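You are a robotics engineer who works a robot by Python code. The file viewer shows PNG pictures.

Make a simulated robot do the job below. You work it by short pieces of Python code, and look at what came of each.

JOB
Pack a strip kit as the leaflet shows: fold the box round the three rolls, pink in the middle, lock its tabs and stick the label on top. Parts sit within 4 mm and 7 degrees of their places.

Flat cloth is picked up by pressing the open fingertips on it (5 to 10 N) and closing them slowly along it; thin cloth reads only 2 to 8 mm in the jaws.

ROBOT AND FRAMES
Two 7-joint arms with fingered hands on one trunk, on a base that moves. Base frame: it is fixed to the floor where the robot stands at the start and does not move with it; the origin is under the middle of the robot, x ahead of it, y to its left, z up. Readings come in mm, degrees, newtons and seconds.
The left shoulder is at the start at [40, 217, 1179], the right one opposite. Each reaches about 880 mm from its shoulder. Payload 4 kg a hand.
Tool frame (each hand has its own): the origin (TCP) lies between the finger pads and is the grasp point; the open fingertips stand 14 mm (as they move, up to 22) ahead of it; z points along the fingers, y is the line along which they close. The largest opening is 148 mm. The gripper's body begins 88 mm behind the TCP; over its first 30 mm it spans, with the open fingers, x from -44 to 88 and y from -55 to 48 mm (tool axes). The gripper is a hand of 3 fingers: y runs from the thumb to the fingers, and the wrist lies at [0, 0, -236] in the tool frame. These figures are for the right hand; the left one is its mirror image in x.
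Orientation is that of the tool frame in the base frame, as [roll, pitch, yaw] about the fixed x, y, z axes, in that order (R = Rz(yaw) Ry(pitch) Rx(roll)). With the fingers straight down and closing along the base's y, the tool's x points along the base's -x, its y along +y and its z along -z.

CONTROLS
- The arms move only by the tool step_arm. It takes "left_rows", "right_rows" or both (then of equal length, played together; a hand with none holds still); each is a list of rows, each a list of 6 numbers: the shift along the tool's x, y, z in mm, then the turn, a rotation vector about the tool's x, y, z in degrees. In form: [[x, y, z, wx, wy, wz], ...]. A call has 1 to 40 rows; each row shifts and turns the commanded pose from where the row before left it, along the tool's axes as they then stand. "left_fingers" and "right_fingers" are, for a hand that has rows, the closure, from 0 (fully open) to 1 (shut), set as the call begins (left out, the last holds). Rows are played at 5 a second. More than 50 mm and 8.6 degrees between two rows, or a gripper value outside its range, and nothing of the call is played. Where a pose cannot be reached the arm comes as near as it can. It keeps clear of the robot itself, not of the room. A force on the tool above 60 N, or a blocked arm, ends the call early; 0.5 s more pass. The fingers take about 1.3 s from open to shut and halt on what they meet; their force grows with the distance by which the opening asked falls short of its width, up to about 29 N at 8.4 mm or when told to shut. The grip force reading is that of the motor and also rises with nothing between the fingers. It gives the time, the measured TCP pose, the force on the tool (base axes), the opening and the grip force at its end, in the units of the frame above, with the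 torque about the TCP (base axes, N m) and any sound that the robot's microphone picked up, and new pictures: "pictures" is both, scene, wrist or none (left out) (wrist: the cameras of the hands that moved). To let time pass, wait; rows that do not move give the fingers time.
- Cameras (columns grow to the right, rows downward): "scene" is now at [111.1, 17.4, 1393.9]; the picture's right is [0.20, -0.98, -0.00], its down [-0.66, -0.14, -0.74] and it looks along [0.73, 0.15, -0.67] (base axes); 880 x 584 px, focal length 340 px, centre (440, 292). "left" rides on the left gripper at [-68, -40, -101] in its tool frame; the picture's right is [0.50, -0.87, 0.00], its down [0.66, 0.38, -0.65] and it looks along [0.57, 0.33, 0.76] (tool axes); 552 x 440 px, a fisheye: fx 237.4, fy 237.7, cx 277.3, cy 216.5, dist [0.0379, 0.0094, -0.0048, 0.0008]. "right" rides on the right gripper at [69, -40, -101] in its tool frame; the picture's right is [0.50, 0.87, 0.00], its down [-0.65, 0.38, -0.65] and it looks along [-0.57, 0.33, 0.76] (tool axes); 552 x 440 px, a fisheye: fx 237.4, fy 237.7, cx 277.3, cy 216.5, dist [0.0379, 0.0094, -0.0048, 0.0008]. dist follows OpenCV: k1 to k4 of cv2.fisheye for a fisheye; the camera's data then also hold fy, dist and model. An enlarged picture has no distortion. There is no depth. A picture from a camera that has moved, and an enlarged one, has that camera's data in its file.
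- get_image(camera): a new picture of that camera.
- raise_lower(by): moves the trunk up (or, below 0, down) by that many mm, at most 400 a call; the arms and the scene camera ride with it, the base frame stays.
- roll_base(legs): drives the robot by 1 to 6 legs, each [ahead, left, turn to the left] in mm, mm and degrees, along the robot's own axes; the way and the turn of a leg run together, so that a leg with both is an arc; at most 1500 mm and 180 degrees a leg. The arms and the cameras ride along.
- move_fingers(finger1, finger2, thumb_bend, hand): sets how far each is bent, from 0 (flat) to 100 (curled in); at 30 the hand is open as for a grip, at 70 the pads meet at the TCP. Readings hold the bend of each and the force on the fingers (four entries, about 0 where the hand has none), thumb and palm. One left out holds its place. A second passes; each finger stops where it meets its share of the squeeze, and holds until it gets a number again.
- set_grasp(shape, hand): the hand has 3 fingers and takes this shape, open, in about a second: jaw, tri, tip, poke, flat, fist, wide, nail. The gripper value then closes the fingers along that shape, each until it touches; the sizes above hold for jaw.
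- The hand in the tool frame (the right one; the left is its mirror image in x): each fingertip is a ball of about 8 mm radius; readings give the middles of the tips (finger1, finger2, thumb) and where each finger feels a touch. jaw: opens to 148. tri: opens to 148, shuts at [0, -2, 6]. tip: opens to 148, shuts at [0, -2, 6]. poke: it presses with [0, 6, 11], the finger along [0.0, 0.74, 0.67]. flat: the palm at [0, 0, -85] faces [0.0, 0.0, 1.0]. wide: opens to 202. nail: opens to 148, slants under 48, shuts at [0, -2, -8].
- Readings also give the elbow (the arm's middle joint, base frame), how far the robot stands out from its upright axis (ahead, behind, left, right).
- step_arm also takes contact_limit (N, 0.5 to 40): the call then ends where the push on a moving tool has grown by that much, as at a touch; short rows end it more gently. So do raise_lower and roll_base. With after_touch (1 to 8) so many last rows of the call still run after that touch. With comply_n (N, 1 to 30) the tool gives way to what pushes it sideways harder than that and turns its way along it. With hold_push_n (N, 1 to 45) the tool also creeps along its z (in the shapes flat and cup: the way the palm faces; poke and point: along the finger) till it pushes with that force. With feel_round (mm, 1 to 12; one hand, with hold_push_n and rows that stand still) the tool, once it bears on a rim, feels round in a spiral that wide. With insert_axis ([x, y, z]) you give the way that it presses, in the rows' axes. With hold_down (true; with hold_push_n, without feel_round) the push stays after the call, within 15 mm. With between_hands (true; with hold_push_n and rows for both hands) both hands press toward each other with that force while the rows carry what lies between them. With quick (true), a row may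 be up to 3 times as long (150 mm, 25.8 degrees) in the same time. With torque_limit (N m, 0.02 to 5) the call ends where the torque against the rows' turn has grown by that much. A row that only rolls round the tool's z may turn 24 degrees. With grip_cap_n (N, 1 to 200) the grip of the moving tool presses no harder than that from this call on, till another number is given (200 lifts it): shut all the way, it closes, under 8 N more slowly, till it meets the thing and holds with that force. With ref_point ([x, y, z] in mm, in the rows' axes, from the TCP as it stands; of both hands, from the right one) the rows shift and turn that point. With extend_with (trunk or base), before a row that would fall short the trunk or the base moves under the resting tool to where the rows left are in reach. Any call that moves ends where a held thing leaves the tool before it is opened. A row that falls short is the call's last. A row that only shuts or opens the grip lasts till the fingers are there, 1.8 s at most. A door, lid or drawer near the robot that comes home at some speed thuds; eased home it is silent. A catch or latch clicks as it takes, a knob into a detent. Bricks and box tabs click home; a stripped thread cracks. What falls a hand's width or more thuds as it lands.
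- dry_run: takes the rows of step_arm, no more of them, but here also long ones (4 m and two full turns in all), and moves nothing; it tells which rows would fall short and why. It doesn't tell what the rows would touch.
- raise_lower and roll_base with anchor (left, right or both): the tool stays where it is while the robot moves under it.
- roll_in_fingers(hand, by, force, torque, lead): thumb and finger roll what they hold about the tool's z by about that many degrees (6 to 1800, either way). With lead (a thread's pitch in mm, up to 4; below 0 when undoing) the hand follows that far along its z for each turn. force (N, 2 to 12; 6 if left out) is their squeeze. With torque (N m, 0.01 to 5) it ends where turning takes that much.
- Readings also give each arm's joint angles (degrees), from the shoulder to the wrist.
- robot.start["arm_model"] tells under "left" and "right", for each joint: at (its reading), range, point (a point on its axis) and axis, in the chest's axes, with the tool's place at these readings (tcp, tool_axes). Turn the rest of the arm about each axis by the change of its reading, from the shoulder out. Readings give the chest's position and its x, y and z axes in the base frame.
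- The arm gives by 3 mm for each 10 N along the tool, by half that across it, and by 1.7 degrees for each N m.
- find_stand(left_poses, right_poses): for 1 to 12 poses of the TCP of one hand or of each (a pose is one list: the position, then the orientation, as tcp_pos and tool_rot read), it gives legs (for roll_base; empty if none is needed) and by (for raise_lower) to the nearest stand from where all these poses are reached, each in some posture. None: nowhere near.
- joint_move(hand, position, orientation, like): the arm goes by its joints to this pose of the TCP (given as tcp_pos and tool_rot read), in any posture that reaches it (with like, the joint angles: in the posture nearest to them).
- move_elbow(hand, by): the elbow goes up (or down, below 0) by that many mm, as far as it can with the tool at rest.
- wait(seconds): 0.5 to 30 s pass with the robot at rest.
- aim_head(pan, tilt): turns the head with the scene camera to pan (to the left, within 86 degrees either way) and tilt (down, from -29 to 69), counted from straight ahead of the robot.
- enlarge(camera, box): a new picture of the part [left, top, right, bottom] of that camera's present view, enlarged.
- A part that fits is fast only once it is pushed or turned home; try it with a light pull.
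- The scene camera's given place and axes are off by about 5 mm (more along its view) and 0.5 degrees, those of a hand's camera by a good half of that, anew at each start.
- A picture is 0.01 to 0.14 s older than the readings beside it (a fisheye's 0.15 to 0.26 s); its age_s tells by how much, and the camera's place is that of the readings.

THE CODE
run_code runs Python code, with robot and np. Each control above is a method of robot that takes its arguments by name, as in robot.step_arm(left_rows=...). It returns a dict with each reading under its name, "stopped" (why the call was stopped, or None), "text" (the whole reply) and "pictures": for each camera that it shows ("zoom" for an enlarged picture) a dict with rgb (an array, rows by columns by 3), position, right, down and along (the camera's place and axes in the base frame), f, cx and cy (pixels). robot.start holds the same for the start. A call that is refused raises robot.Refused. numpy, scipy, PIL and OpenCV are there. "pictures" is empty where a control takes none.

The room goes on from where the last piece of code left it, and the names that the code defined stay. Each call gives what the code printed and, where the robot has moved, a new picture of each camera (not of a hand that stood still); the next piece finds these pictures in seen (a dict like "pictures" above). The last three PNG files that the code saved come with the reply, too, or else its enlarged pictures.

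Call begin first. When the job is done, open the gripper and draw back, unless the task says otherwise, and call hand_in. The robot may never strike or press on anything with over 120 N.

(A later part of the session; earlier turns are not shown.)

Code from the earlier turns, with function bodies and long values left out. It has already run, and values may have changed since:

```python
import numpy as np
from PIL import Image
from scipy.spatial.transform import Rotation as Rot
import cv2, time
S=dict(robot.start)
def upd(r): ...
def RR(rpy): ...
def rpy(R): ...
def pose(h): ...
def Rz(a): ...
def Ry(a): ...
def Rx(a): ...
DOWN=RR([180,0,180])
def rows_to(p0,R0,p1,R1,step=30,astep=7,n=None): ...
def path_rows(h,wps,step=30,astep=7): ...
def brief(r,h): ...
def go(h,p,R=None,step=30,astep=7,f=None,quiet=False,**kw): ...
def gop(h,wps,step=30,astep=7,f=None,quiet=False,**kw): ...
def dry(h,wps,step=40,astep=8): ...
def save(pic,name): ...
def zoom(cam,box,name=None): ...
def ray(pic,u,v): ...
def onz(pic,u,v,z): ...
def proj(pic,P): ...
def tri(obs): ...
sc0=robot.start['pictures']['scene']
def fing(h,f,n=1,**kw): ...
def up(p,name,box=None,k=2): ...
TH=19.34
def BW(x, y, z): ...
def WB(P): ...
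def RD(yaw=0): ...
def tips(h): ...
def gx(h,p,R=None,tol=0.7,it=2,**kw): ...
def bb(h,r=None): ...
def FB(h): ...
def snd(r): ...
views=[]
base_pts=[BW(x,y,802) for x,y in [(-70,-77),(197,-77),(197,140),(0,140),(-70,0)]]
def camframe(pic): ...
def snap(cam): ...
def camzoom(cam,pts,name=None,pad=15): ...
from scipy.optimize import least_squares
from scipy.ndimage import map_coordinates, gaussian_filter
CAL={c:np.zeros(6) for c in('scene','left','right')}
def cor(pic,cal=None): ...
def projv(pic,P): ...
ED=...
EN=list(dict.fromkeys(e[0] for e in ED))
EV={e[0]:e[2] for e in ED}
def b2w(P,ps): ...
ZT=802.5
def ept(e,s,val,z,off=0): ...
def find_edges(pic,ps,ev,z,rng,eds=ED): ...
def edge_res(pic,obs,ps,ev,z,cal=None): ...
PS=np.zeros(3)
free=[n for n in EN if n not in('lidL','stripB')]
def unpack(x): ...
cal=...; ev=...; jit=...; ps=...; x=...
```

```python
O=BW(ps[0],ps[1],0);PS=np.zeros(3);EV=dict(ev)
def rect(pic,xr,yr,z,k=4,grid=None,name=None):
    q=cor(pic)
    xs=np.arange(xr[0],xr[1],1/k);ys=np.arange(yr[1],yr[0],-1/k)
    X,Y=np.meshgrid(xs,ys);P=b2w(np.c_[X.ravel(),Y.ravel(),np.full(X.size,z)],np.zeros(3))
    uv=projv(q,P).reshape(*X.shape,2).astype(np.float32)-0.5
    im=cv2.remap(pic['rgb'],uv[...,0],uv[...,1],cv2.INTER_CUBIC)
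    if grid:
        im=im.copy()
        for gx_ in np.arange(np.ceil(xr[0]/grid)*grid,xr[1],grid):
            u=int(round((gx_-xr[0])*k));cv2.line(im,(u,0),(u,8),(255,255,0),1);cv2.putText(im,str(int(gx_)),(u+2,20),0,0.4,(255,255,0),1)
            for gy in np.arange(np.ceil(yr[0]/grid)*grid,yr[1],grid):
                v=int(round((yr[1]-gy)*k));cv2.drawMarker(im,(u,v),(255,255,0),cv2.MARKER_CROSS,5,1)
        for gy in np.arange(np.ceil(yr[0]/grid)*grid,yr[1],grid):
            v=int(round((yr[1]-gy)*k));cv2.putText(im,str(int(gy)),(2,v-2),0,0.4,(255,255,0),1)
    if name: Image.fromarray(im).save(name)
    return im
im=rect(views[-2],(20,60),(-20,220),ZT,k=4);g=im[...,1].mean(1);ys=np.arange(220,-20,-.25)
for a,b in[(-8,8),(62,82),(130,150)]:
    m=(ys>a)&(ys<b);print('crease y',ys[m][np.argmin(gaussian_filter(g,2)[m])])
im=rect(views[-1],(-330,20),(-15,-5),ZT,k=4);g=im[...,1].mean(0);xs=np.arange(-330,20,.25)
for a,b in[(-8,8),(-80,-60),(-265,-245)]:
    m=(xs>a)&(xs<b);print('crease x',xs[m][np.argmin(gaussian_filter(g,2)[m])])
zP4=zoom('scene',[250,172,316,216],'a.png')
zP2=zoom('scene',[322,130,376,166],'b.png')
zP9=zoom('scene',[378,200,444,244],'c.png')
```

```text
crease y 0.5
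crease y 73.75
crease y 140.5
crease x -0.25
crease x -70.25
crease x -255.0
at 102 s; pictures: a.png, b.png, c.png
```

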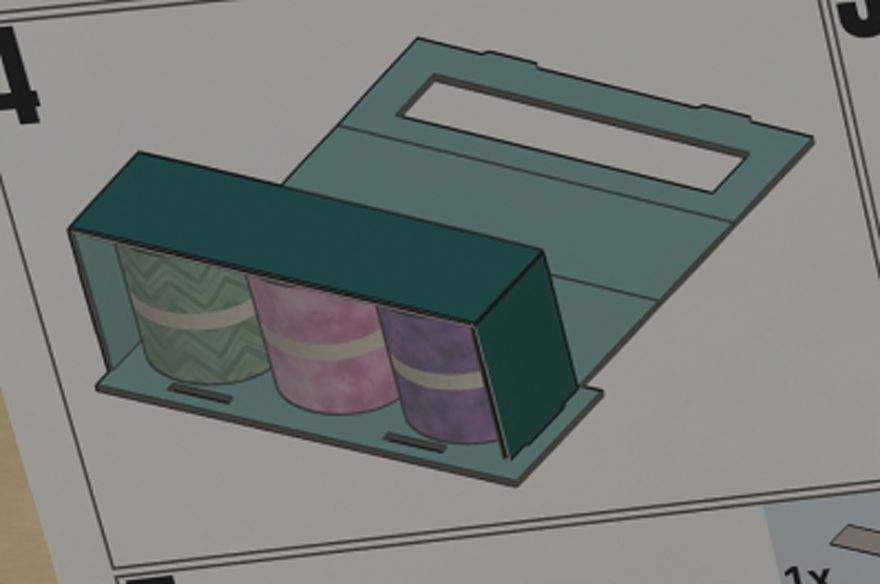

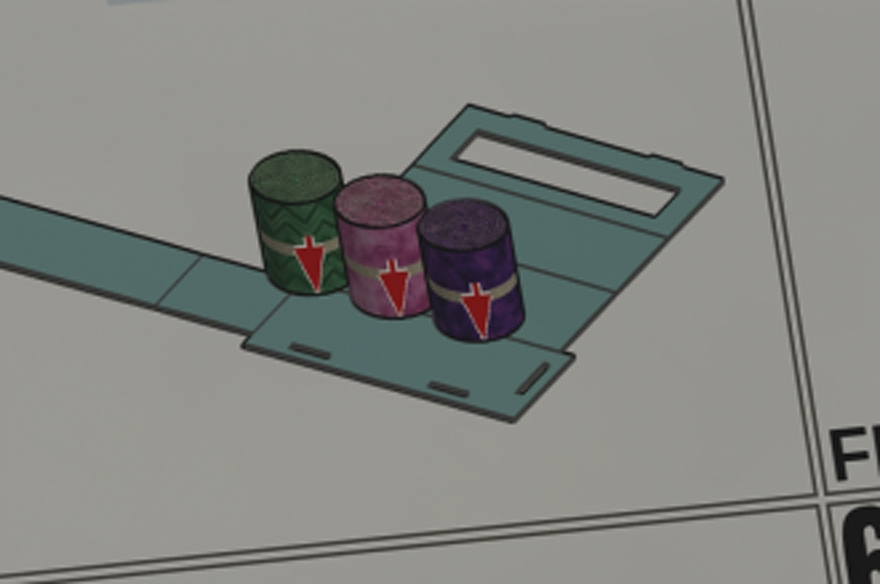

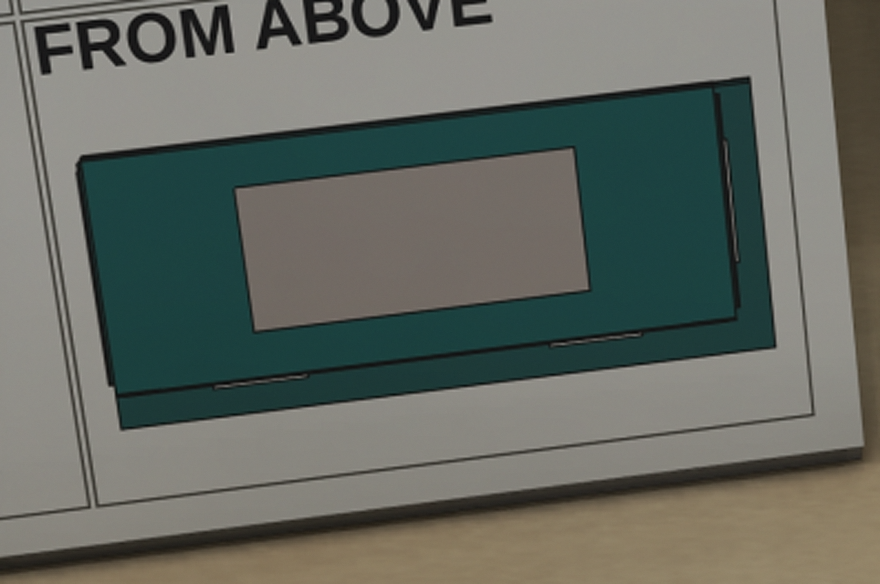

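```python
src=np.array([(96,383),(516,480),(603,391),(418,38),(813,137),(339,126),(734,222),(660,300),(435,74),(749,153),(713,193),(397,115)],float)
dst=np.array([(0,-76.7),(195.3,-76.7),(195.3,0.5),(0,212),(184,212),(0,140.5),(184,140.5),(184,73.7),(17.5,191),(166.3,191),(166.3,156.7),(17.5,156.7)],float)
Hh,_=cv2.findHomography(src,dst)
m=lambda H,p:cv2.perspectiveTransform(np.array([p],float),H)[0]
print(m(Hh,src)-dst)
k=4;A=np.array([[k,0,20*k],[0,-k,40*k],[0,0,1.]])
im=cv2.warpPerspective(zP4['rgb'],A@Hh,(230*k,130*k),flags=cv2.INTER_CUBIC)
im=np.clip(im.astype(float)*1.6,0,255).astype(np.uint8)
im2=im.copy()
for cx in(33,92,151): cv2.circle(im2,(int((cx+20)*k),int((40+32.6)*k)),28*k,(255,255,0),1)
Image.fromarray(np.vstack([im,im2])).save('a.png')
H9,_=cv2.findHomography(np.array([(121,429),(775,347),(749,78),(82,157)],float),np.array([(0,-76.7),(195.3,-76.7),(195.3,1),(0,1)],float))
print(m(H9,[(235,187),(574,147),(590,290),(255,331),(736,318),(712,86),(117,395)]))
zp=camzoom('scene',[BW(240,30,802),BW(310,10,870),BW(240,-40,802)],'b.png')
```

```text
[[-0.5  0.1]
 [-0.4  0.1]
 [ 0.6  0. ]
 [-0.9  0.5]
 [-0.   0.4]
 [ 0.4 -0.8]
 [ 0.6 -0.1]
 [ 0.5  0. ]
 [ 0.5  0. ]
 [-1.1 -0.5]
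 [-0.4  0.1]
 [ 0.7  0.2]]
[[ 42.4 -12.4]
 [141.9 -12.5]
 [142.  -53.6]
 [ 42.6 -53.5]
 [184.5 -66.9]
 [184.2  -0. ]
 [  0.3 -66.9]]
at 102 s; pictures: a.png, b.png
```

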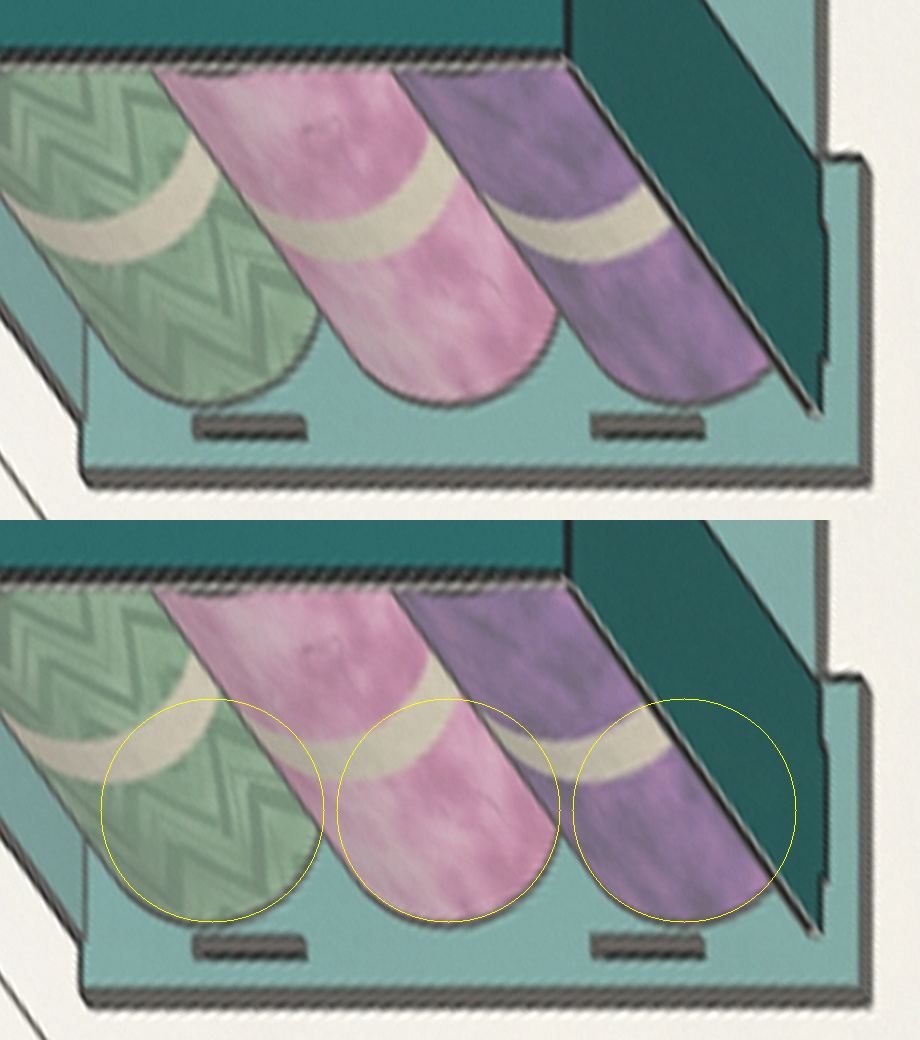

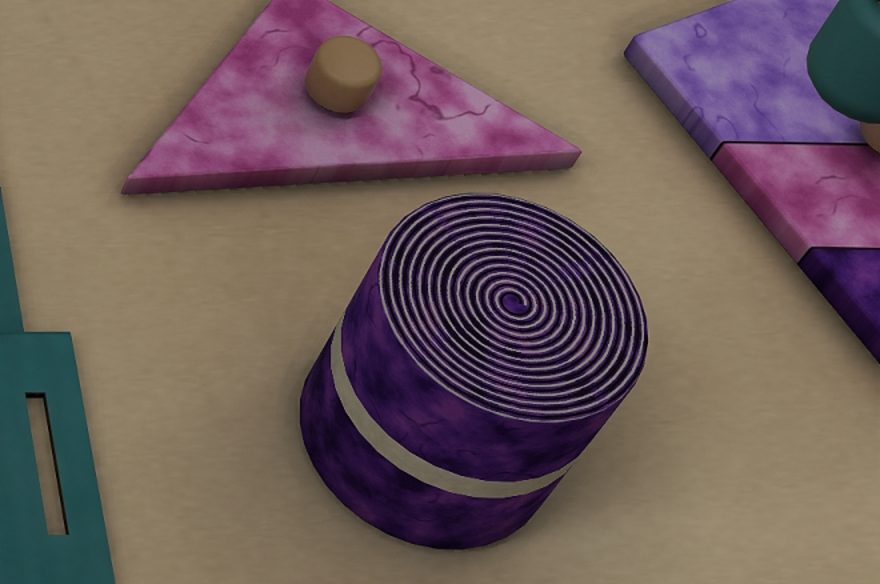

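```python
def fitroll(pic,top,bot,x0):
    q=cor(pic)
    def f(x):
        r=[np.linalg.norm(WB(onz(q,*uv,800.3+x[3]))[:2]-x[:2])-x[2] for uv in top]
        r+=[np.linalg.norm(WB(onz(q,*uv,800.3))[:2]-x[:2])-x[2] for uv in bot]
        return r
    s=least_squares(f,x0);return s.x,s.fun
print(fitroll(zp,[(378,272),(470,193),(648,338),(560,422),(600,241),(430,372)],[(300,405),(450,549),(340,495),(510,533)],[270,-25,28,63]))
print('green',WB(np.array([962,-19,860])))
R=RD(30)
dry('right',[(BW(110,250,980),R)])
gx('right',BW(110,250,980),R,it=0)
zg1=camzoom('right',[BW(40,290,800),BW(180,290,800),BW(180,480,880),BW(40,480,880)],'a.png',pad=5)
```

```text
(array([274.4, -23.3,  28.1,  61.2]), array([ 0.3, -0.1, -0.1,  0.3, -0.1, -0.5,  0.3,  0.4, -0.4, -0. ]))
green [106.3 325.6 860. ]
every row is in reach
right fingertips at the last pose, as now bent (base frame): [[816.0, -74.0, 975.0], [908.0, 34.0, 975.0], [955.0, -101.0, 975.0]]
right B [109.1 255.7 981.4] rpyB [-179.9    0.2 -150. ] F [-0.1  0.   1.3] w 148.0 gf 0.1 ff [0.0, 0.0, 0.1, 0.0]
at 105 s; pictures: scene, right, a.png
```

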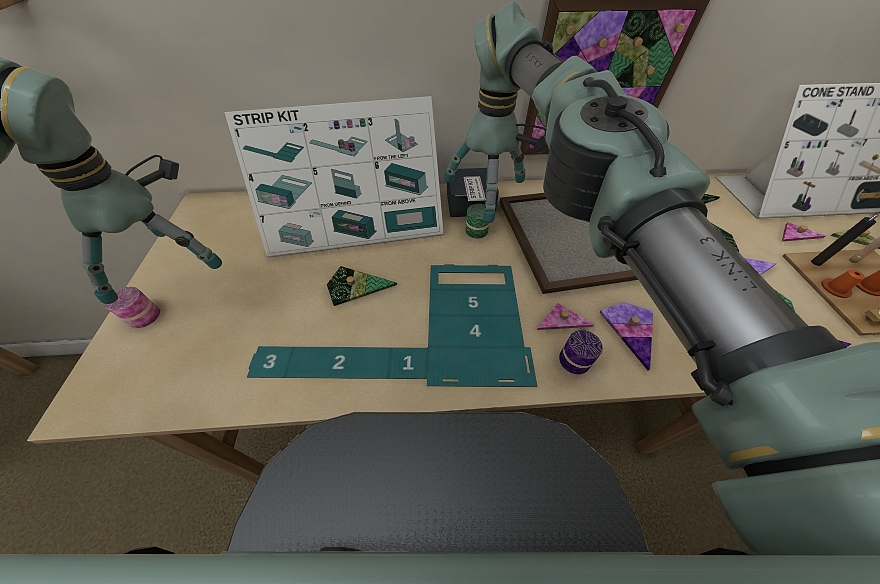

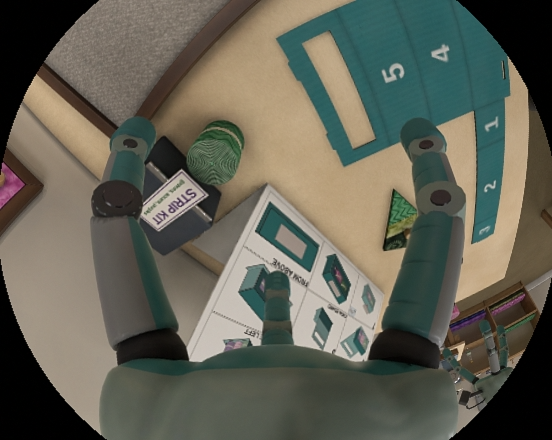

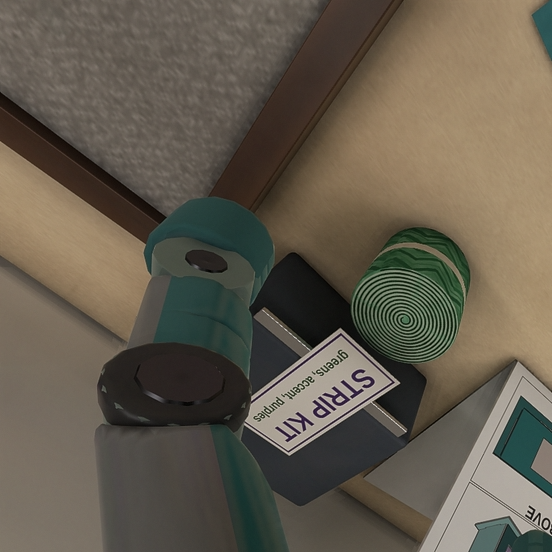

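```python
zg2=camzoom('right',[BW(70,290,800),BW(140,290,800),BW(140,460,880),BW(70,460,880)],'a.png',pad=3)
go('right',BW(300,120,1000),RD(20),quiet=True)
zg3=camzoom('scene',[BW(20,290,800),BW(180,290,800),BW(180,480,880),BW(20,480,880)],'b.png',pad=3)
```

```text
at 107 s; pictures: scene, right, a.png, b.png
```

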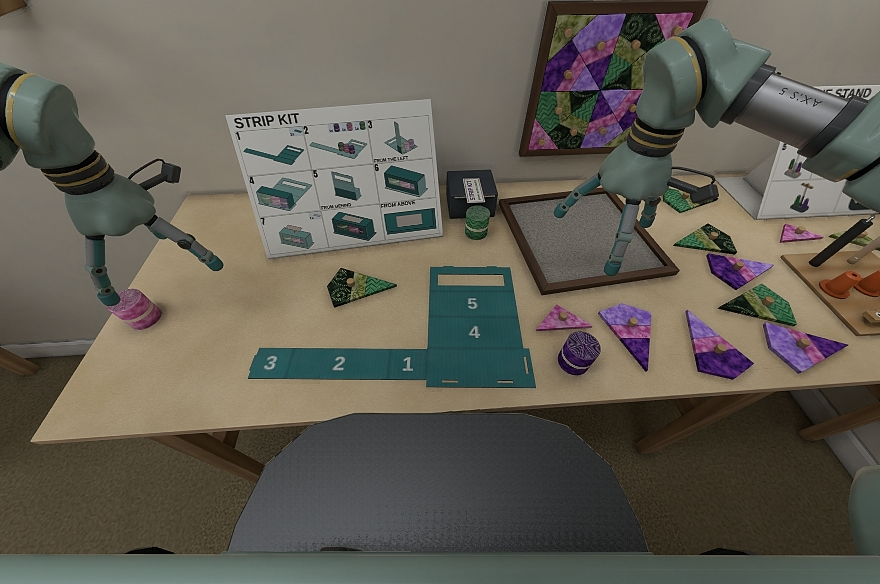

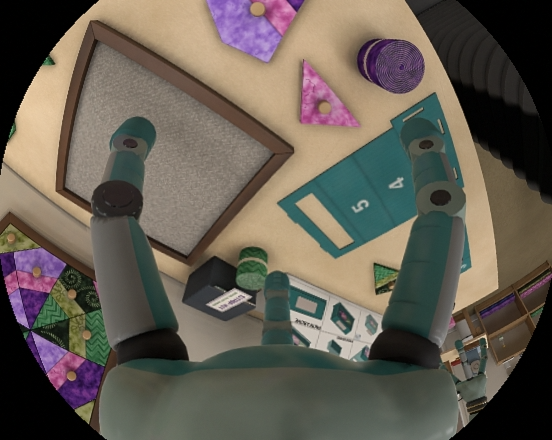

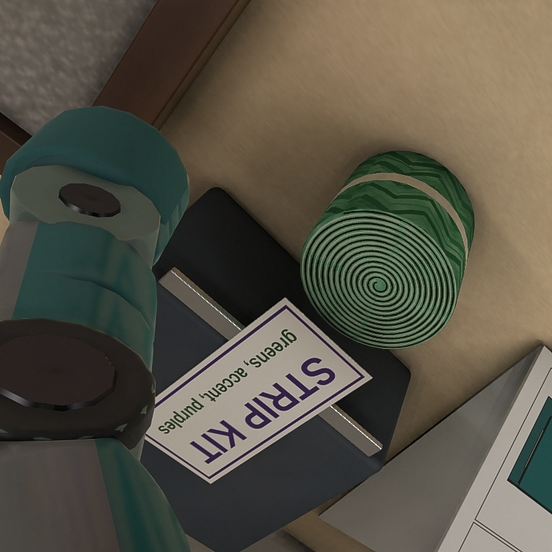

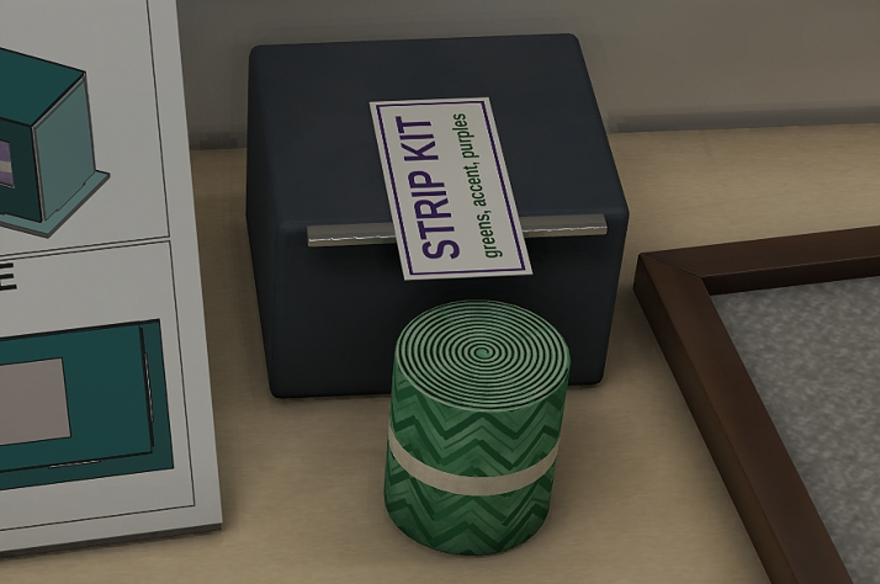

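```python
def T3(*obs):
    P,e=tri([(cor(p),u,v) for p,u,v in obs]);return WB(P),np.round(e,1)
print('roll top',T3((zg2,379,286),(zg3,483,352)))
print('label nearL',T3((zg2,372,378),(zg3,405,280)))
print('label nearR',T3((zg2,285,297),(zg3,533,274)))
print('label farL',T3((zg2,212,483),(zg3,370,102)))
print('leaflet corner',T3((zg2,551,350),(zg3,221,524)))
print('bar L',T3((zg2,371,457),(zg3,308,227)),'bar R',T3((zg2,161,280),(zg3,605,215)))
print('label farR',WB(onz(cor(zg3),488,97,873)))
print(fitroll(zg3,[(396,350),(483,300),(570,357),(485,411)],[(384,503),(467,556),(550,508)],[105,325,28,62]))
s=snap('scene');print('leaflet topR',[WB(onz(cor(s),431,99,z)) for z in (1000,1030,1060)])
print(T3((s,431,99),(dict(sc0,cam='scene',Rm=camframe(sc0)),470,152)))
for tilt in (0,5,10):
    R=Rz(TH)@Ry(-tilt)@Rz(30)@DOWN
    dry('right',[(BW(106,322,920),R),(BW(106,322,845),R)])
```

```text
roll top (array([112.3, 334.8, 861.9]), array([0.6, 0.6]))
label nearL (array([ 87.1, 356.6, 873.8]), array([0.8, 0.8]))
label nearR (array([129.2, 360. , 873.6]), array([0.5, 0.5]))
label farL (array([ 79.4, 454.9, 874.6]), array([0.4, 0.4]))
leaflet corner (array([ 27.4, 313.1, 807.6]), array([1.6, 1.6]))
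bar L (array([ 56.1, 384. , 874.4]), array([0.9, 0.9])) bar R (array([155.5, 391.9, 873.7]), array([0.5, 0.5]))
label farR [121.2 460.  873. ]
(array([112.6, 332.6,  28.2,  61.9]), array([-0.1, -0.2, -0.2, -0.2,  0.2, -0. ,  0.4]))
leaflet topR [array([  -4.9,  619.5, 1000. ]), array([  -2.6,  545.9, 1030. ]), array([  -0.3,  472.2, 1060. ])]
(array([   0.1,  464. , 1062.4]), array([0.9, 0.9]))
right hand would fall short: row 6, 7, 8, 10 (row 6: the arm is stretched; short by 14.0 mm and 0.0 degrees; no clear posture reaches the last pose from here; it does with the base 200.0 mm ahead and 0.0 to the left; with extend_with the robot looks for a place from which the rows are in reach)
right fingertips at the last pose, as now bent (base frame): [[882.0, -49.0, 840.0], [975.0, 58.0, 840.0], [1022.0, -76.0, 840.0]]
right hand would fall short: row 7, 8, 10 (row 7: the arm is stretched; short by 31.0 mm and 1.0 degrees; no clear posture reaches the last pose from here; it does with the base 100.0 mm ahead and 0.0 to the left and the trunk moved by -150.0; with extend_with the robot looks for a place from which the rows are in reach)
right fingertips at the last pose, as now bent (base frame): [[883.0, -49.0, 833.0], [975.0, 58.0, 844.0], [1022.0, -76.0, 843.0]]
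right hand would fall short: row 7, 8, 10 (row 7: the arm is stretched; short by 5.0 mm and 0.0 degrees; no clear posture reaches the last pose from here; it does with the base 100.0 mm ahead and 0.0 to the left; it does with the tool turned by [23.0, -20.0, 3.0] degrees about the base axes; with extend_with the robot looks for a place from which the rows are in reach)
right fingertips at the last pose, as now bent (base frame): [[884.0, -49.0, 826.0], [975.0, 58.0, 847.0], [1022.0, -76.0, 847.0]]
at 107 s; pictures: scene
```

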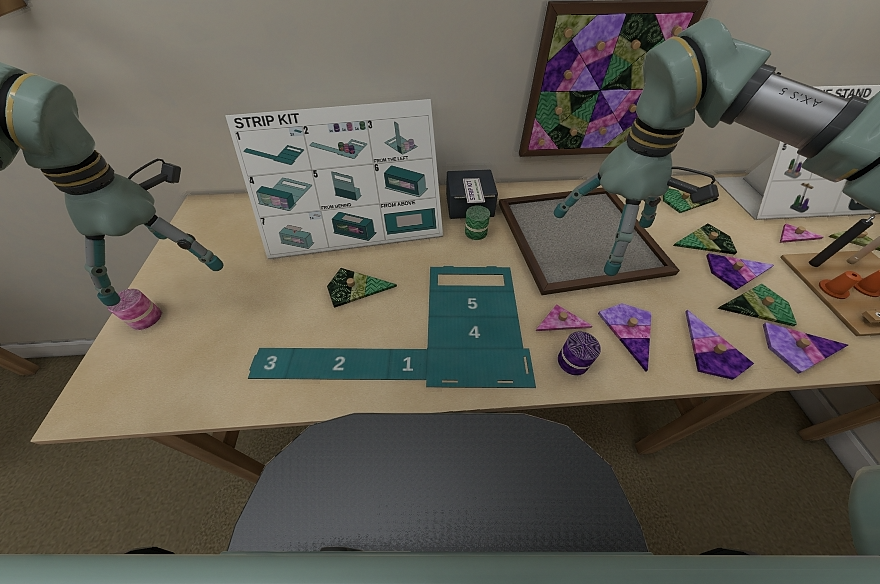

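```python
r=upd(robot.roll_base(legs=[[15,0,0],[0,0,22]]));print(r['stopped'],r['robot x, y, heading'])
upd(robot.aim_head(pan=-22,tilt=52))
def fit_blank(pics,eds=ED,rngs=(8,3,1.5),z=ZT,ps0=None):
    ps=np.zeros(3) if ps0 is None else np.array(ps0,float)
    for rng in rngs:
        OBs=[find_edges(p,ps,EV,z,rng,eds) for p in pics]
        s=least_squares(lambda x:np.concatenate([edge_res(p,o,x,EV,z) for p,o in zip(pics,OBs)]),ps,loss='cauchy',f_scale=0.4);ps=s.x
    with np.printoptions(precision=2): print('blank pose',ps,'n',len(s.fun),'med',round(float(np.median(abs(s.fun))),2))
    return ps
gx('right',BW(112,200,980),RD(34),f=0.45,it=0)
robot.wait(seconds=0.5)
w=snap('right');fit_blank([w])
s=camzoom('scene',[BW(x,y,802) for x,y in [(-70,-77),(197,-77),(197,215),(0,215),(-70,0)]]);fit_blank([s])
dry('right',[(BW(112,333,920),RD(34)),(BW(112,333,850),RD(34))])
up(w,'a.png',(60,90,500,400),2);print(S['right_fingertips'])
```

```text
None [244.1, -187.2, 42.1]
right B [110.2 198.3 979.7] rpyB [-180.     0.  -146.1] F [-0.2  0.9 -0.1] w 103.9 gf 0.1 ff [0.1, 0.0, 0.0, 0.1]  
blank pose [-2.2   0.69 -0.12] n 172 med 0.22
blank pose [-0.13  0.18  0.01] n 377 med 0.12
every row is in reach
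right fingertips at the last pose, as now bent (base frame): [[934.0, -38.0, 845.0], [978.0, 21.0, 845.0], [1013.0, -51.0, 844.0]]
[[45.7, 26.9, 5.7], [-47.9, 27.4, 6.2], [0.9, -62.0, 6.3]]
at 112 s; pictures: scene, right, left, a.png
```

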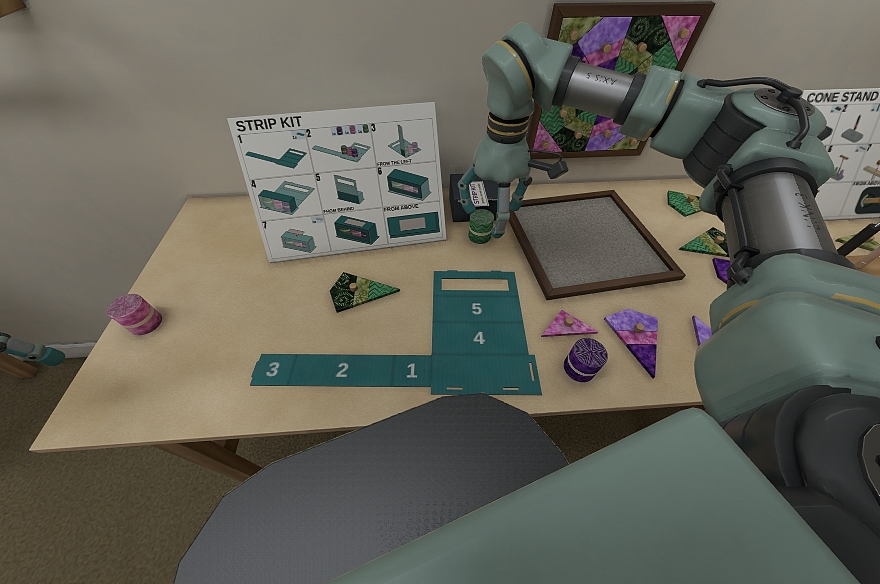

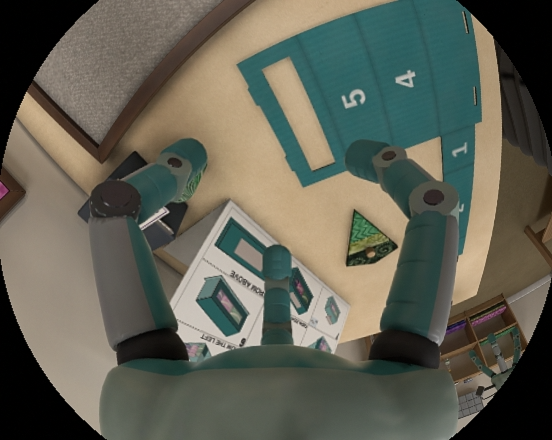

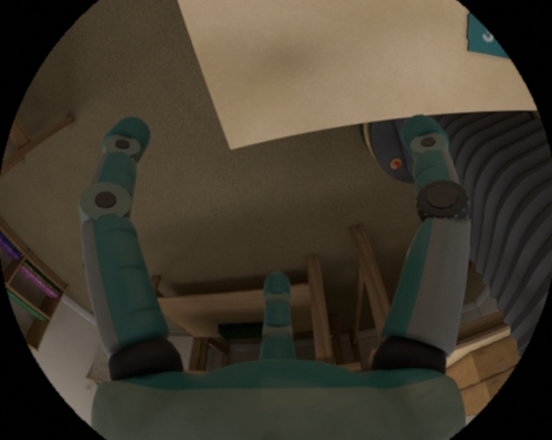

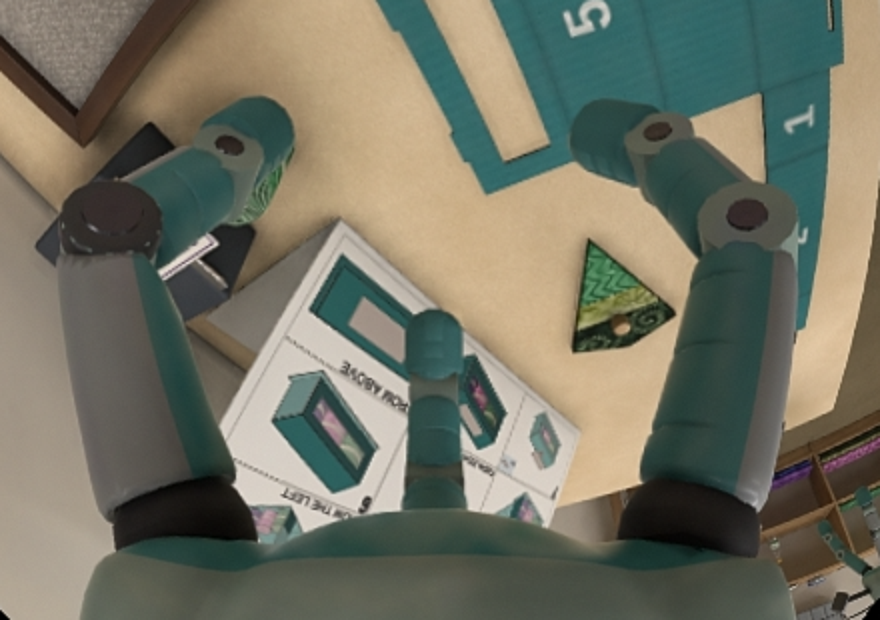

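```python
q=cor(w);p,R=pose('right')
e=np.array([0.866,0.5,0]);nrm=np.array([0.5,-0.866,0])
for name,uv,off in [('open j2',(440,197),9),('open j3',(426,144),8),('.45 j2',(433,197),9),('.45 j3',(389,155),8),('.6 j2',(417,197),9),('.6 j3',(369,161),8),('open j2 outer',(464,197),9),('base',(405,350),9),('open tip',(423,118),0),('.45 tip',(346,158),0)]:
    o,d=ray(q,*uv);o=R.T@(o-p);d=R.T@d
    s_=(off-o@nrm)/(d@nrm);P=o+s_*d;print(name,round(P@e,1),round(P[2],1))
r=fing('right',0.45,3);print(r['right_fingertips'],r['right_grip_width'])
gx('right',BW(112.4,333,905),RD(34))
zoom('scene',[420,150,560,260],'a.png')
```

```text
open j2 65.7 -47.9
open j3 78.2 -15.3
.45 j2 63.7 -46.6
.45 j3 60.7 -11.5
.6 j2 58.9 -43.5
.6 j3 51.3 -9.3
open j2 outer 72.8 -52.3
base 37.3 -89.5
open tip 96.3 21.1
.45 tip 42.9 15.1
[[41.4, 23.9, 6.3], [-41.6, 24.3, 5.8], [-0.2, -49.5, 5.9]] 81.1
right B [111.8 333.8 903.8] rpyB [-180.    -0.1 -145.9] F [0.1 0.1 0. ] w 81.1 gf 0.0 ff [0.1, 0.0, 0.0, 0.0]
at 116 s; pictures: scene, right, a.png
```

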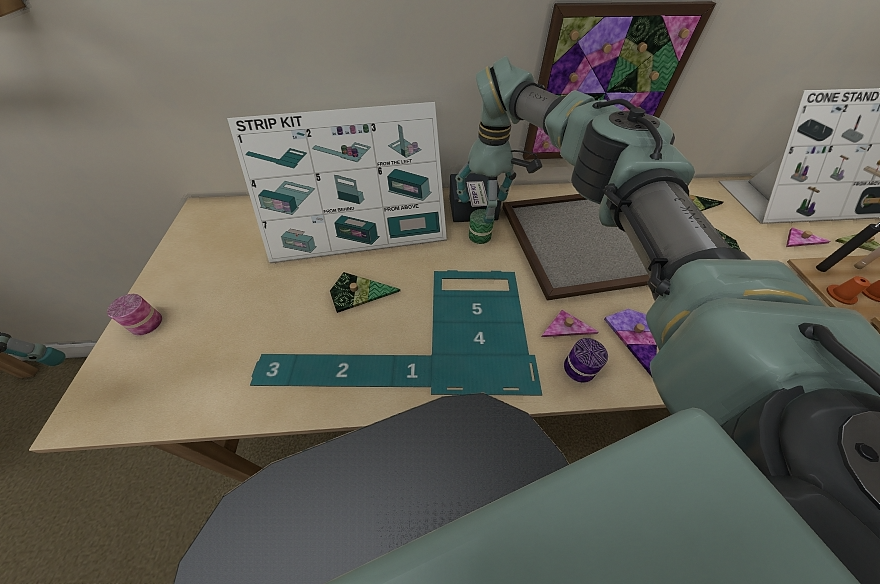

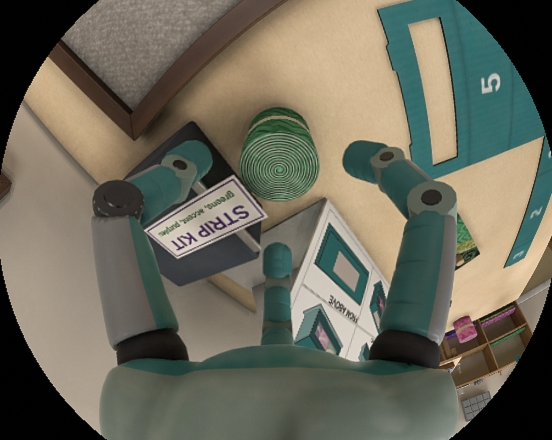

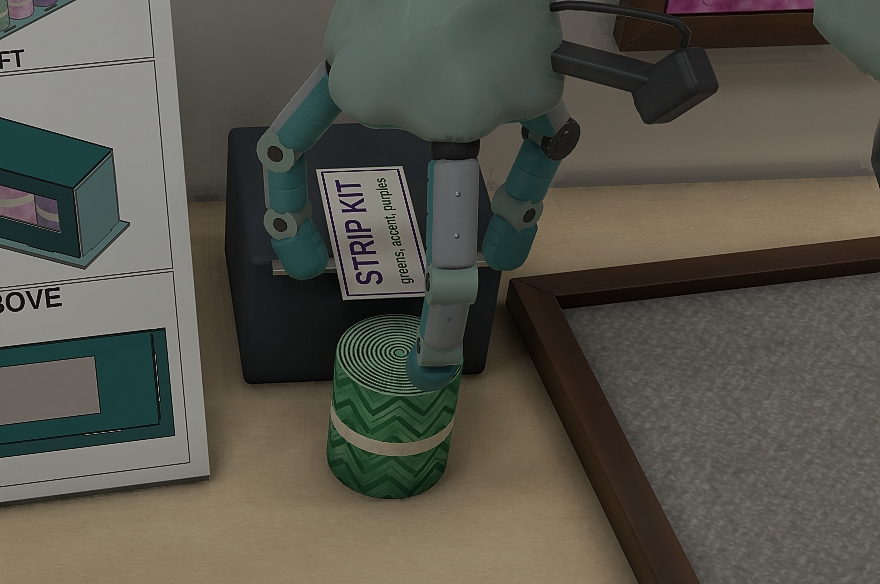

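```python
fing('right',0.41,2)
r=go('right',BW(112.4,333,850),RD(34),step=5,contact_limit=3,quiet=True);bb('right',r)
if not r['stopped']:
    gx('right',BW(112.4,333,850),RD(34))
    r=fing('right',0.55,2)
    r=fing('right',1.0,6,grip_cap_n=7);bb('right',r);print(r['right_fingertips'],r.get('right_touch'))
    zoom('scene',[420,150,560,260],'a.png')
```

```text
right B [111.8 332.2 849.7] rpyB [ 179.9    0.4 -146.4] F [ 0.5 -0.1 -0.6] w 86.7 gf 0.1 ff [0.0, 0.1, 0.1, 0.1]  
right B [111.8 333.  850.7] rpyB [-179.8    0.  -146.1] F [-0.7  1.   0.8] w 86.7 gf 0.1 ff [0.1, 0.0, 0.0, 0.0]  
right B [111.6 333.7 850.6] rpyB [ 179.9    0.  -146. ] F [ 0.1  0.1 -0.8] w 52.8 gf 7.1 ff [6.0, 6.4, 0.0, 0.0]  
[[29.9, 17.1, 5.2], [-28.9, 16.1, 5.6], [0.1, -32.6, 6.6]] [[24.6, 14.4, 4.1], [-25.4, 14.5, 5.5], [-0.2, -28.1, 6.2]]
at 126 s; pictures: scene, right, a.png
```

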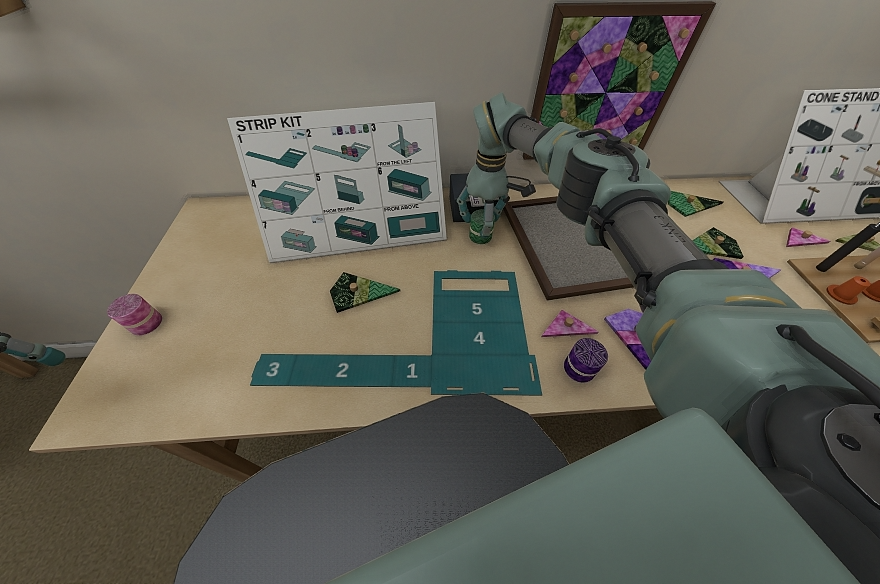

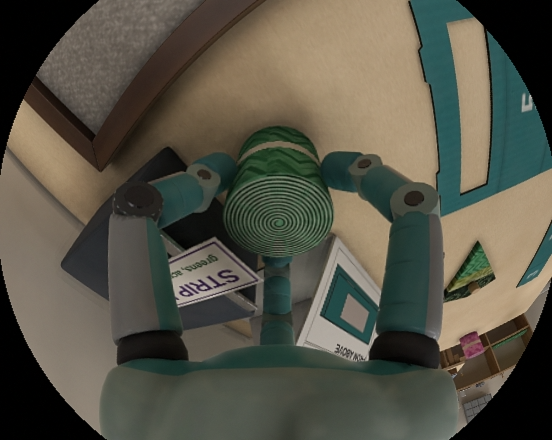

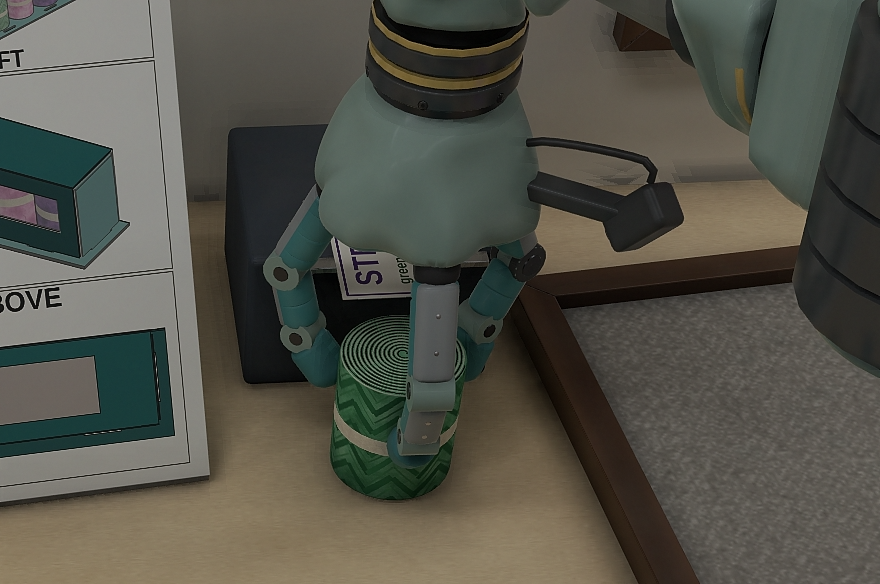

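```python
r=gop('right',[(BW(112,332,854),RD(34)),(BW(114,285,855),RD(34))],step=8,quiet=True);bb('right',r)
r=gop('right',[(BW(114,260,900),RD(34)),(BW(40,-10,900),RD(15))],step=25,quiet=True);bb('right',r)
gx('right',BW(32.7,-33,862),RD(15),step=10)
robot.wait(seconds=0.5)
w=snap('right');fit_blank([w]);print(S['right_fingertips'])
zr=camzoom('right',[BW(32.7+a,-33+b,z) for a in(-35,35) for b in(-35,35) for z in(802,875)],'a.png',pad=3)
```

```text
right B [115.7 283.1 852.1] rpyB [ 179.9    0.1 -146. ] F [-0.1 -0.2 -0.5] w 52.8 gf 6.6 ff [5.9, 6.4, 0.0, 0.0]  
right B [ 38.5 -10.2 901.5] rpyB [-179.6   -0.2 -164.9] F [-1.3  0.2 -0.6] w 52.7 gf 7.5 ff [5.6, 6.5, 0.0, 0.0]  
right B [ 32.3 -33.2 861.6] rpyB [ 179.9   -0.1 -164.8] F [-0.1 -0.1 -0.9] w 52.7 gf 6.9 ff [5.7, 6.8, 0.0, 0.0]  
blank pose [-0.07  0.62  0.03] n 209 med 0.11
[[29.9, 17.1, 5.2], [-29.5, 16.8, 5.6], [0.1, -32.6, 6.6]]
at 135 s; pictures: scene, right, a.png
```

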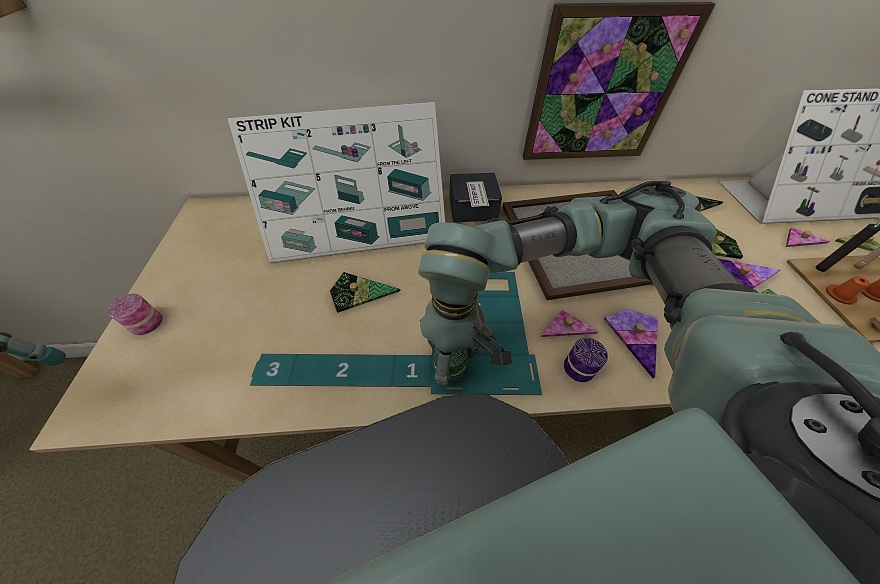

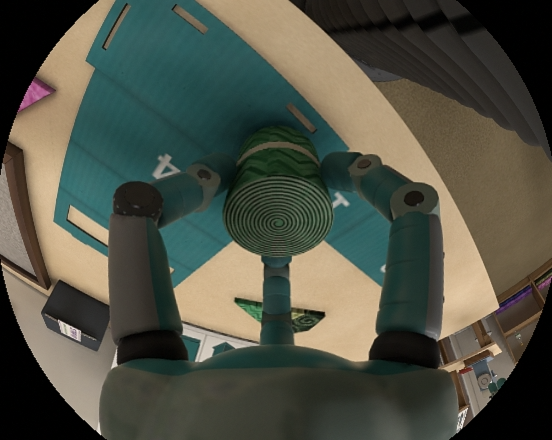

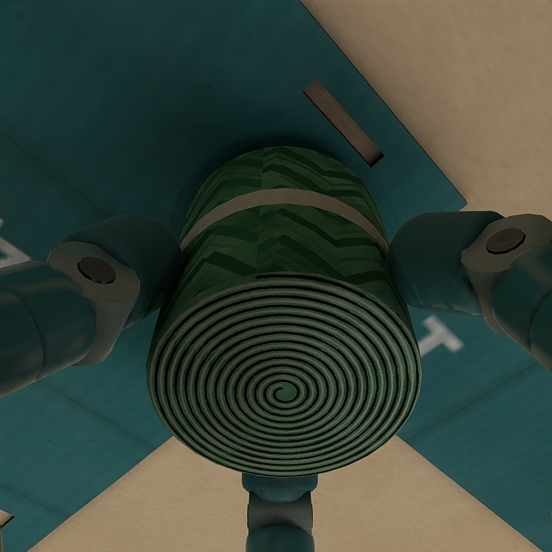

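```python
def setdown(h,x,y,zc,R,fo=0.47):
    gx(h,BW(x,y,zc+3),R,step=3,tol=0.6)
    r=go(h,BW(x,y,zc-2),R,step=1,contact_limit=2,quiet=True);bb(h,r)
    r=fing(h,0.58,3);r=fing(h,fo,3);bb(h,r)
    go(h,BW(x,y,zc+50),R,step=10,quiet=True)
def rolltop(pic,c,z=864.5,r=28.2,name=None):
    im=rect(pic,(c[0]-40,c[0]+40),(c[1]-40,c[1]+40),z,k=6)
    im=np.clip(im.astype(float)*1.5,0,255).astype(np.uint8)
    cv2.circle(im,(240,240),int(r*6),(255,255,0),1);cv2.drawMarker(im,(240,240),(255,255,0),cv2.MARKER_CROSS,12,1)
    if name: Image.fromarray(im).save(name)
    return im
setdown('right',32.7,-32.8,852.8,RD(15))
go('right',BW(200,40,960),RD(15),f=0.0,quiet=True)
robot.wait(seconds=0.5)
s=camzoom('scene',[BW(x,y,802) for x,y in [(-40,-77),(197,-77),(197,60),(0,60)]],'a.png');fit_blank([s])
rolltop(s,(32.7,-33),name='b.png');
```

```text
right B [ 31.  -34.1 857. ] rpyB [-180.    -0.2 -164.8] F [ 0.1 -0.7 -0.8] w 52.9 gf 6.9 ff [5.5, 6.7, 0.0, 0.0]  
right B [ 33.8 -32.1 851.3] rpyB [ 179.7    0.2 -165.1] F [-0.5 -0.   1.3] w 52.7 gf 7.1 ff [5.7, 7.2, 0.0, 0.1] STOP stopped in row 7 (right hand): the force on the tool changed by as much as was asked; the commanded pose now lies on the row's line, as far along as the tool got 
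right B [ 33.7 -32.1 851.1] rpyB [ 179.7    0.3 -165.1] F [-0.5 -0.2 -0.9] w 77.8 gf 0.0 ff [0.0, 0.0, 0.0, 0.0]  
blank pose [ 0.05  0.09 -0.01] n 192 med 0.19
at 146 s; pictures: scene, right, a.png, b.png
```

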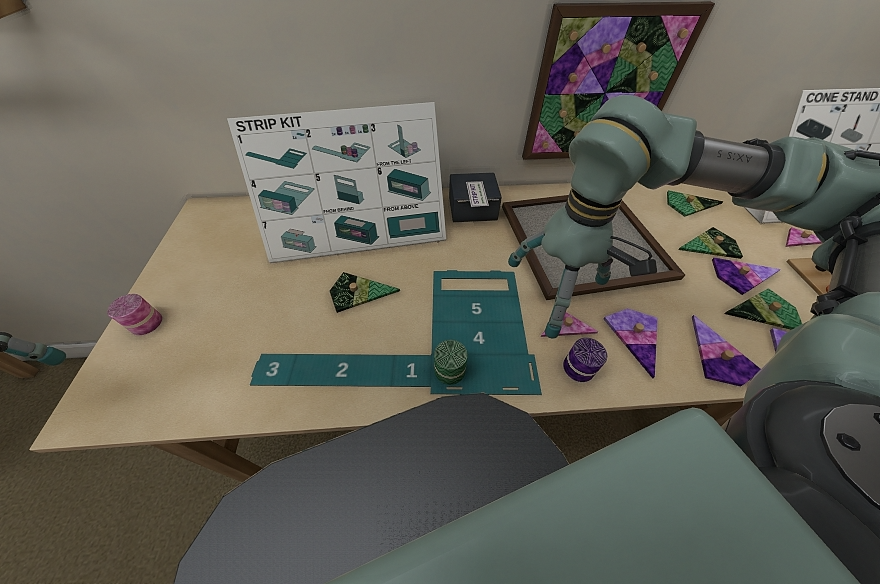

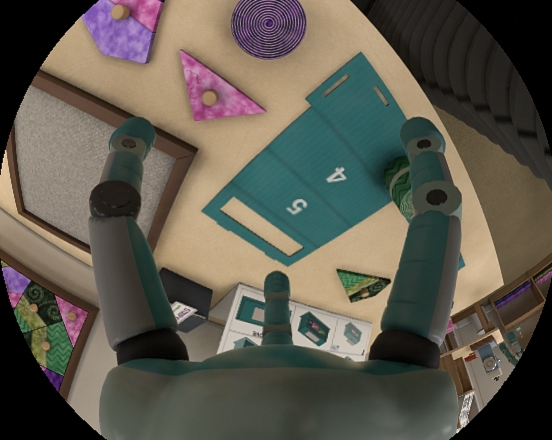

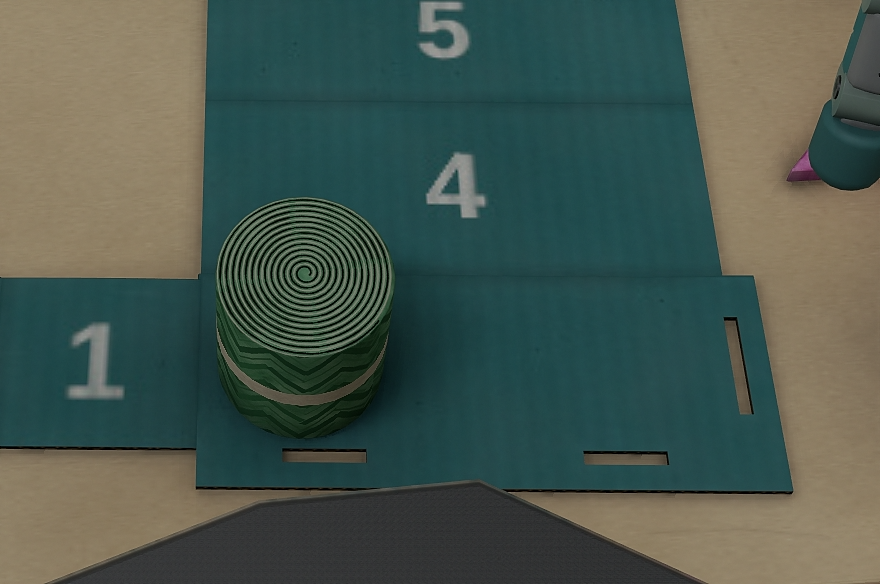

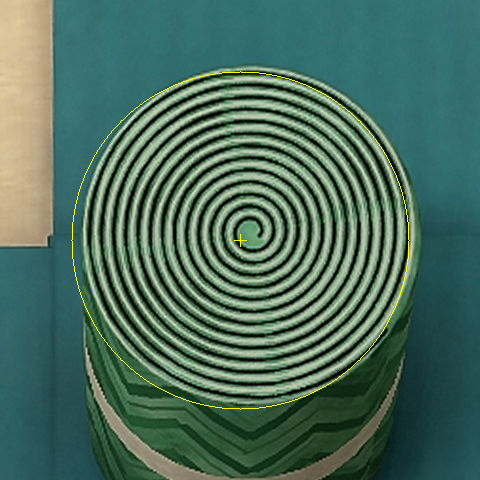

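```python
def Bv(d): # box vector -> world vector
    return BW(d[0],d[1],d[2])-BW(0,0,0)
def rel(h,d,n=None,step=10,quiet=True,**kw):
    p,R=pose(h);d=np.array(d,float)
    n=n or int(max(1,np.ceil(np.linalg.norm(d)/step)))
    v=R.T@Bv(d)/n
    r=upd(robot.step_arm(**{h+'_rows':[[*map(float,v),0,0,0]]*n},**kw))
    if not quiet: bb(h,r)
    return r
def trim(h,t,tol=0.6,it=4,g=0.6,mask=(1,1,1)):
    for i in range(it):
        e=(np.array(t,float)-WB(pose(h)[0]))*mask
        if np.linalg.norm(e)<tol: break
        rel(h,e*g)
def setdown(h,x,y,zc,R,fo=0.47):
    go(h,BW(x,y,zc+4),R,step=4,quiet=True);trim(h,(x,y,zc+2.5));bb(h)
    for k in range(3):
        r=rel(h,(0,0,-6),n=8,contact_limit=2.0);bb(h,r)
        e=WB(pose(h)[0])[:2]-[x,y]
        if np.linalg.norm(e)<1.0 or k==2: break
        rel(h,(-e[0]*.8,-e[1]*.8,2.5))
    r=fing(h,0.58,3);r=fing(h,fo,3);bb(h,r)
    rel(h,(0,0,50),step=10)
def grab(h,x,y,z,R,fo=0.45):
    go(h,BW(x,y,z+55),R,f=fo,quiet=True);fing(h,fo,3);trim(h,(x,y,z+50),mask=(1,1,0))
    r=go(h,BW(x,y,z),R,step=5,contact_limit=3,quiet=True)
    if r['stopped']: bb(h,r);return False
    trim(h,(x,y,z));fing(h,0.55,2);r=fing(h,1.0,6,grip_cap_n=7);bb(h,r);print(r[h+'_fingertips']);return True
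go('right',BW(60,-20,920),RD(0),f=0.45,quiet=True)
if grab('right',34.7,-32.5,852,RD(0)):
    rel('right',(0,0,4))
    setdown('right',32.3,-32.8,852,RD(0))
    go('right',BW(274,-23,930),RD(0),quiet=True)
    robot.wait(seconds=0.5)
    s=camzoom('scene',[BW(x,y,802) for x,y in [(-40,-77),(197,-77),(197,60),(0,60)]]);fit_blank([s])
    rolltop(s,(32.7,-33),name='b.png')
```

```text
right B [ 33.8 -33.6 852. ] rpyB [ 179.7   -0.2 -179.8] F [-0.1 -1.  -0.5] w 52.9 gf 7.1 ff [5.5, 5.6, 0.1, 0.0]  
[[30.1, 16.7, 5.3], [-30.6, 16.7, 5.9], [-0.3, -34.3, 6.2]]
right B [ 32.6 -32.7 854. ] rpyB [ 179.7   -0.2 -179.8] F [-0.6 -0.3 -0.5] w 52.9 gf 6.6 ff [6.0, 6.4, 0.1, 0.1]  
right B [ 32.5 -32.3 851.8] rpyB [ 179.7   -0.2 -179.8] F [ 0.3 -1.2  0.5] w 52.7 gf 7.3 ff [6.6, 6.8, 0.0, 0.0] STOP stopped in row 7 (right hand): the force on the tool changed by as much as was asked; the commanded pose now lies on the row's line, as far along as the tool got 
right B [ 32.7 -32.3 852. ] rpyB [ 179.7   -0.2 -179.8] F [-0.4 -0.5  1.1] w 77.5 gf 0.1 ff [0.0, 0.1, 0.0, 0.0]  
blank pose [-0.17  0.13  0.02] n 173 med 0.12
at 168 s; pictures: scene, right, b.png
```

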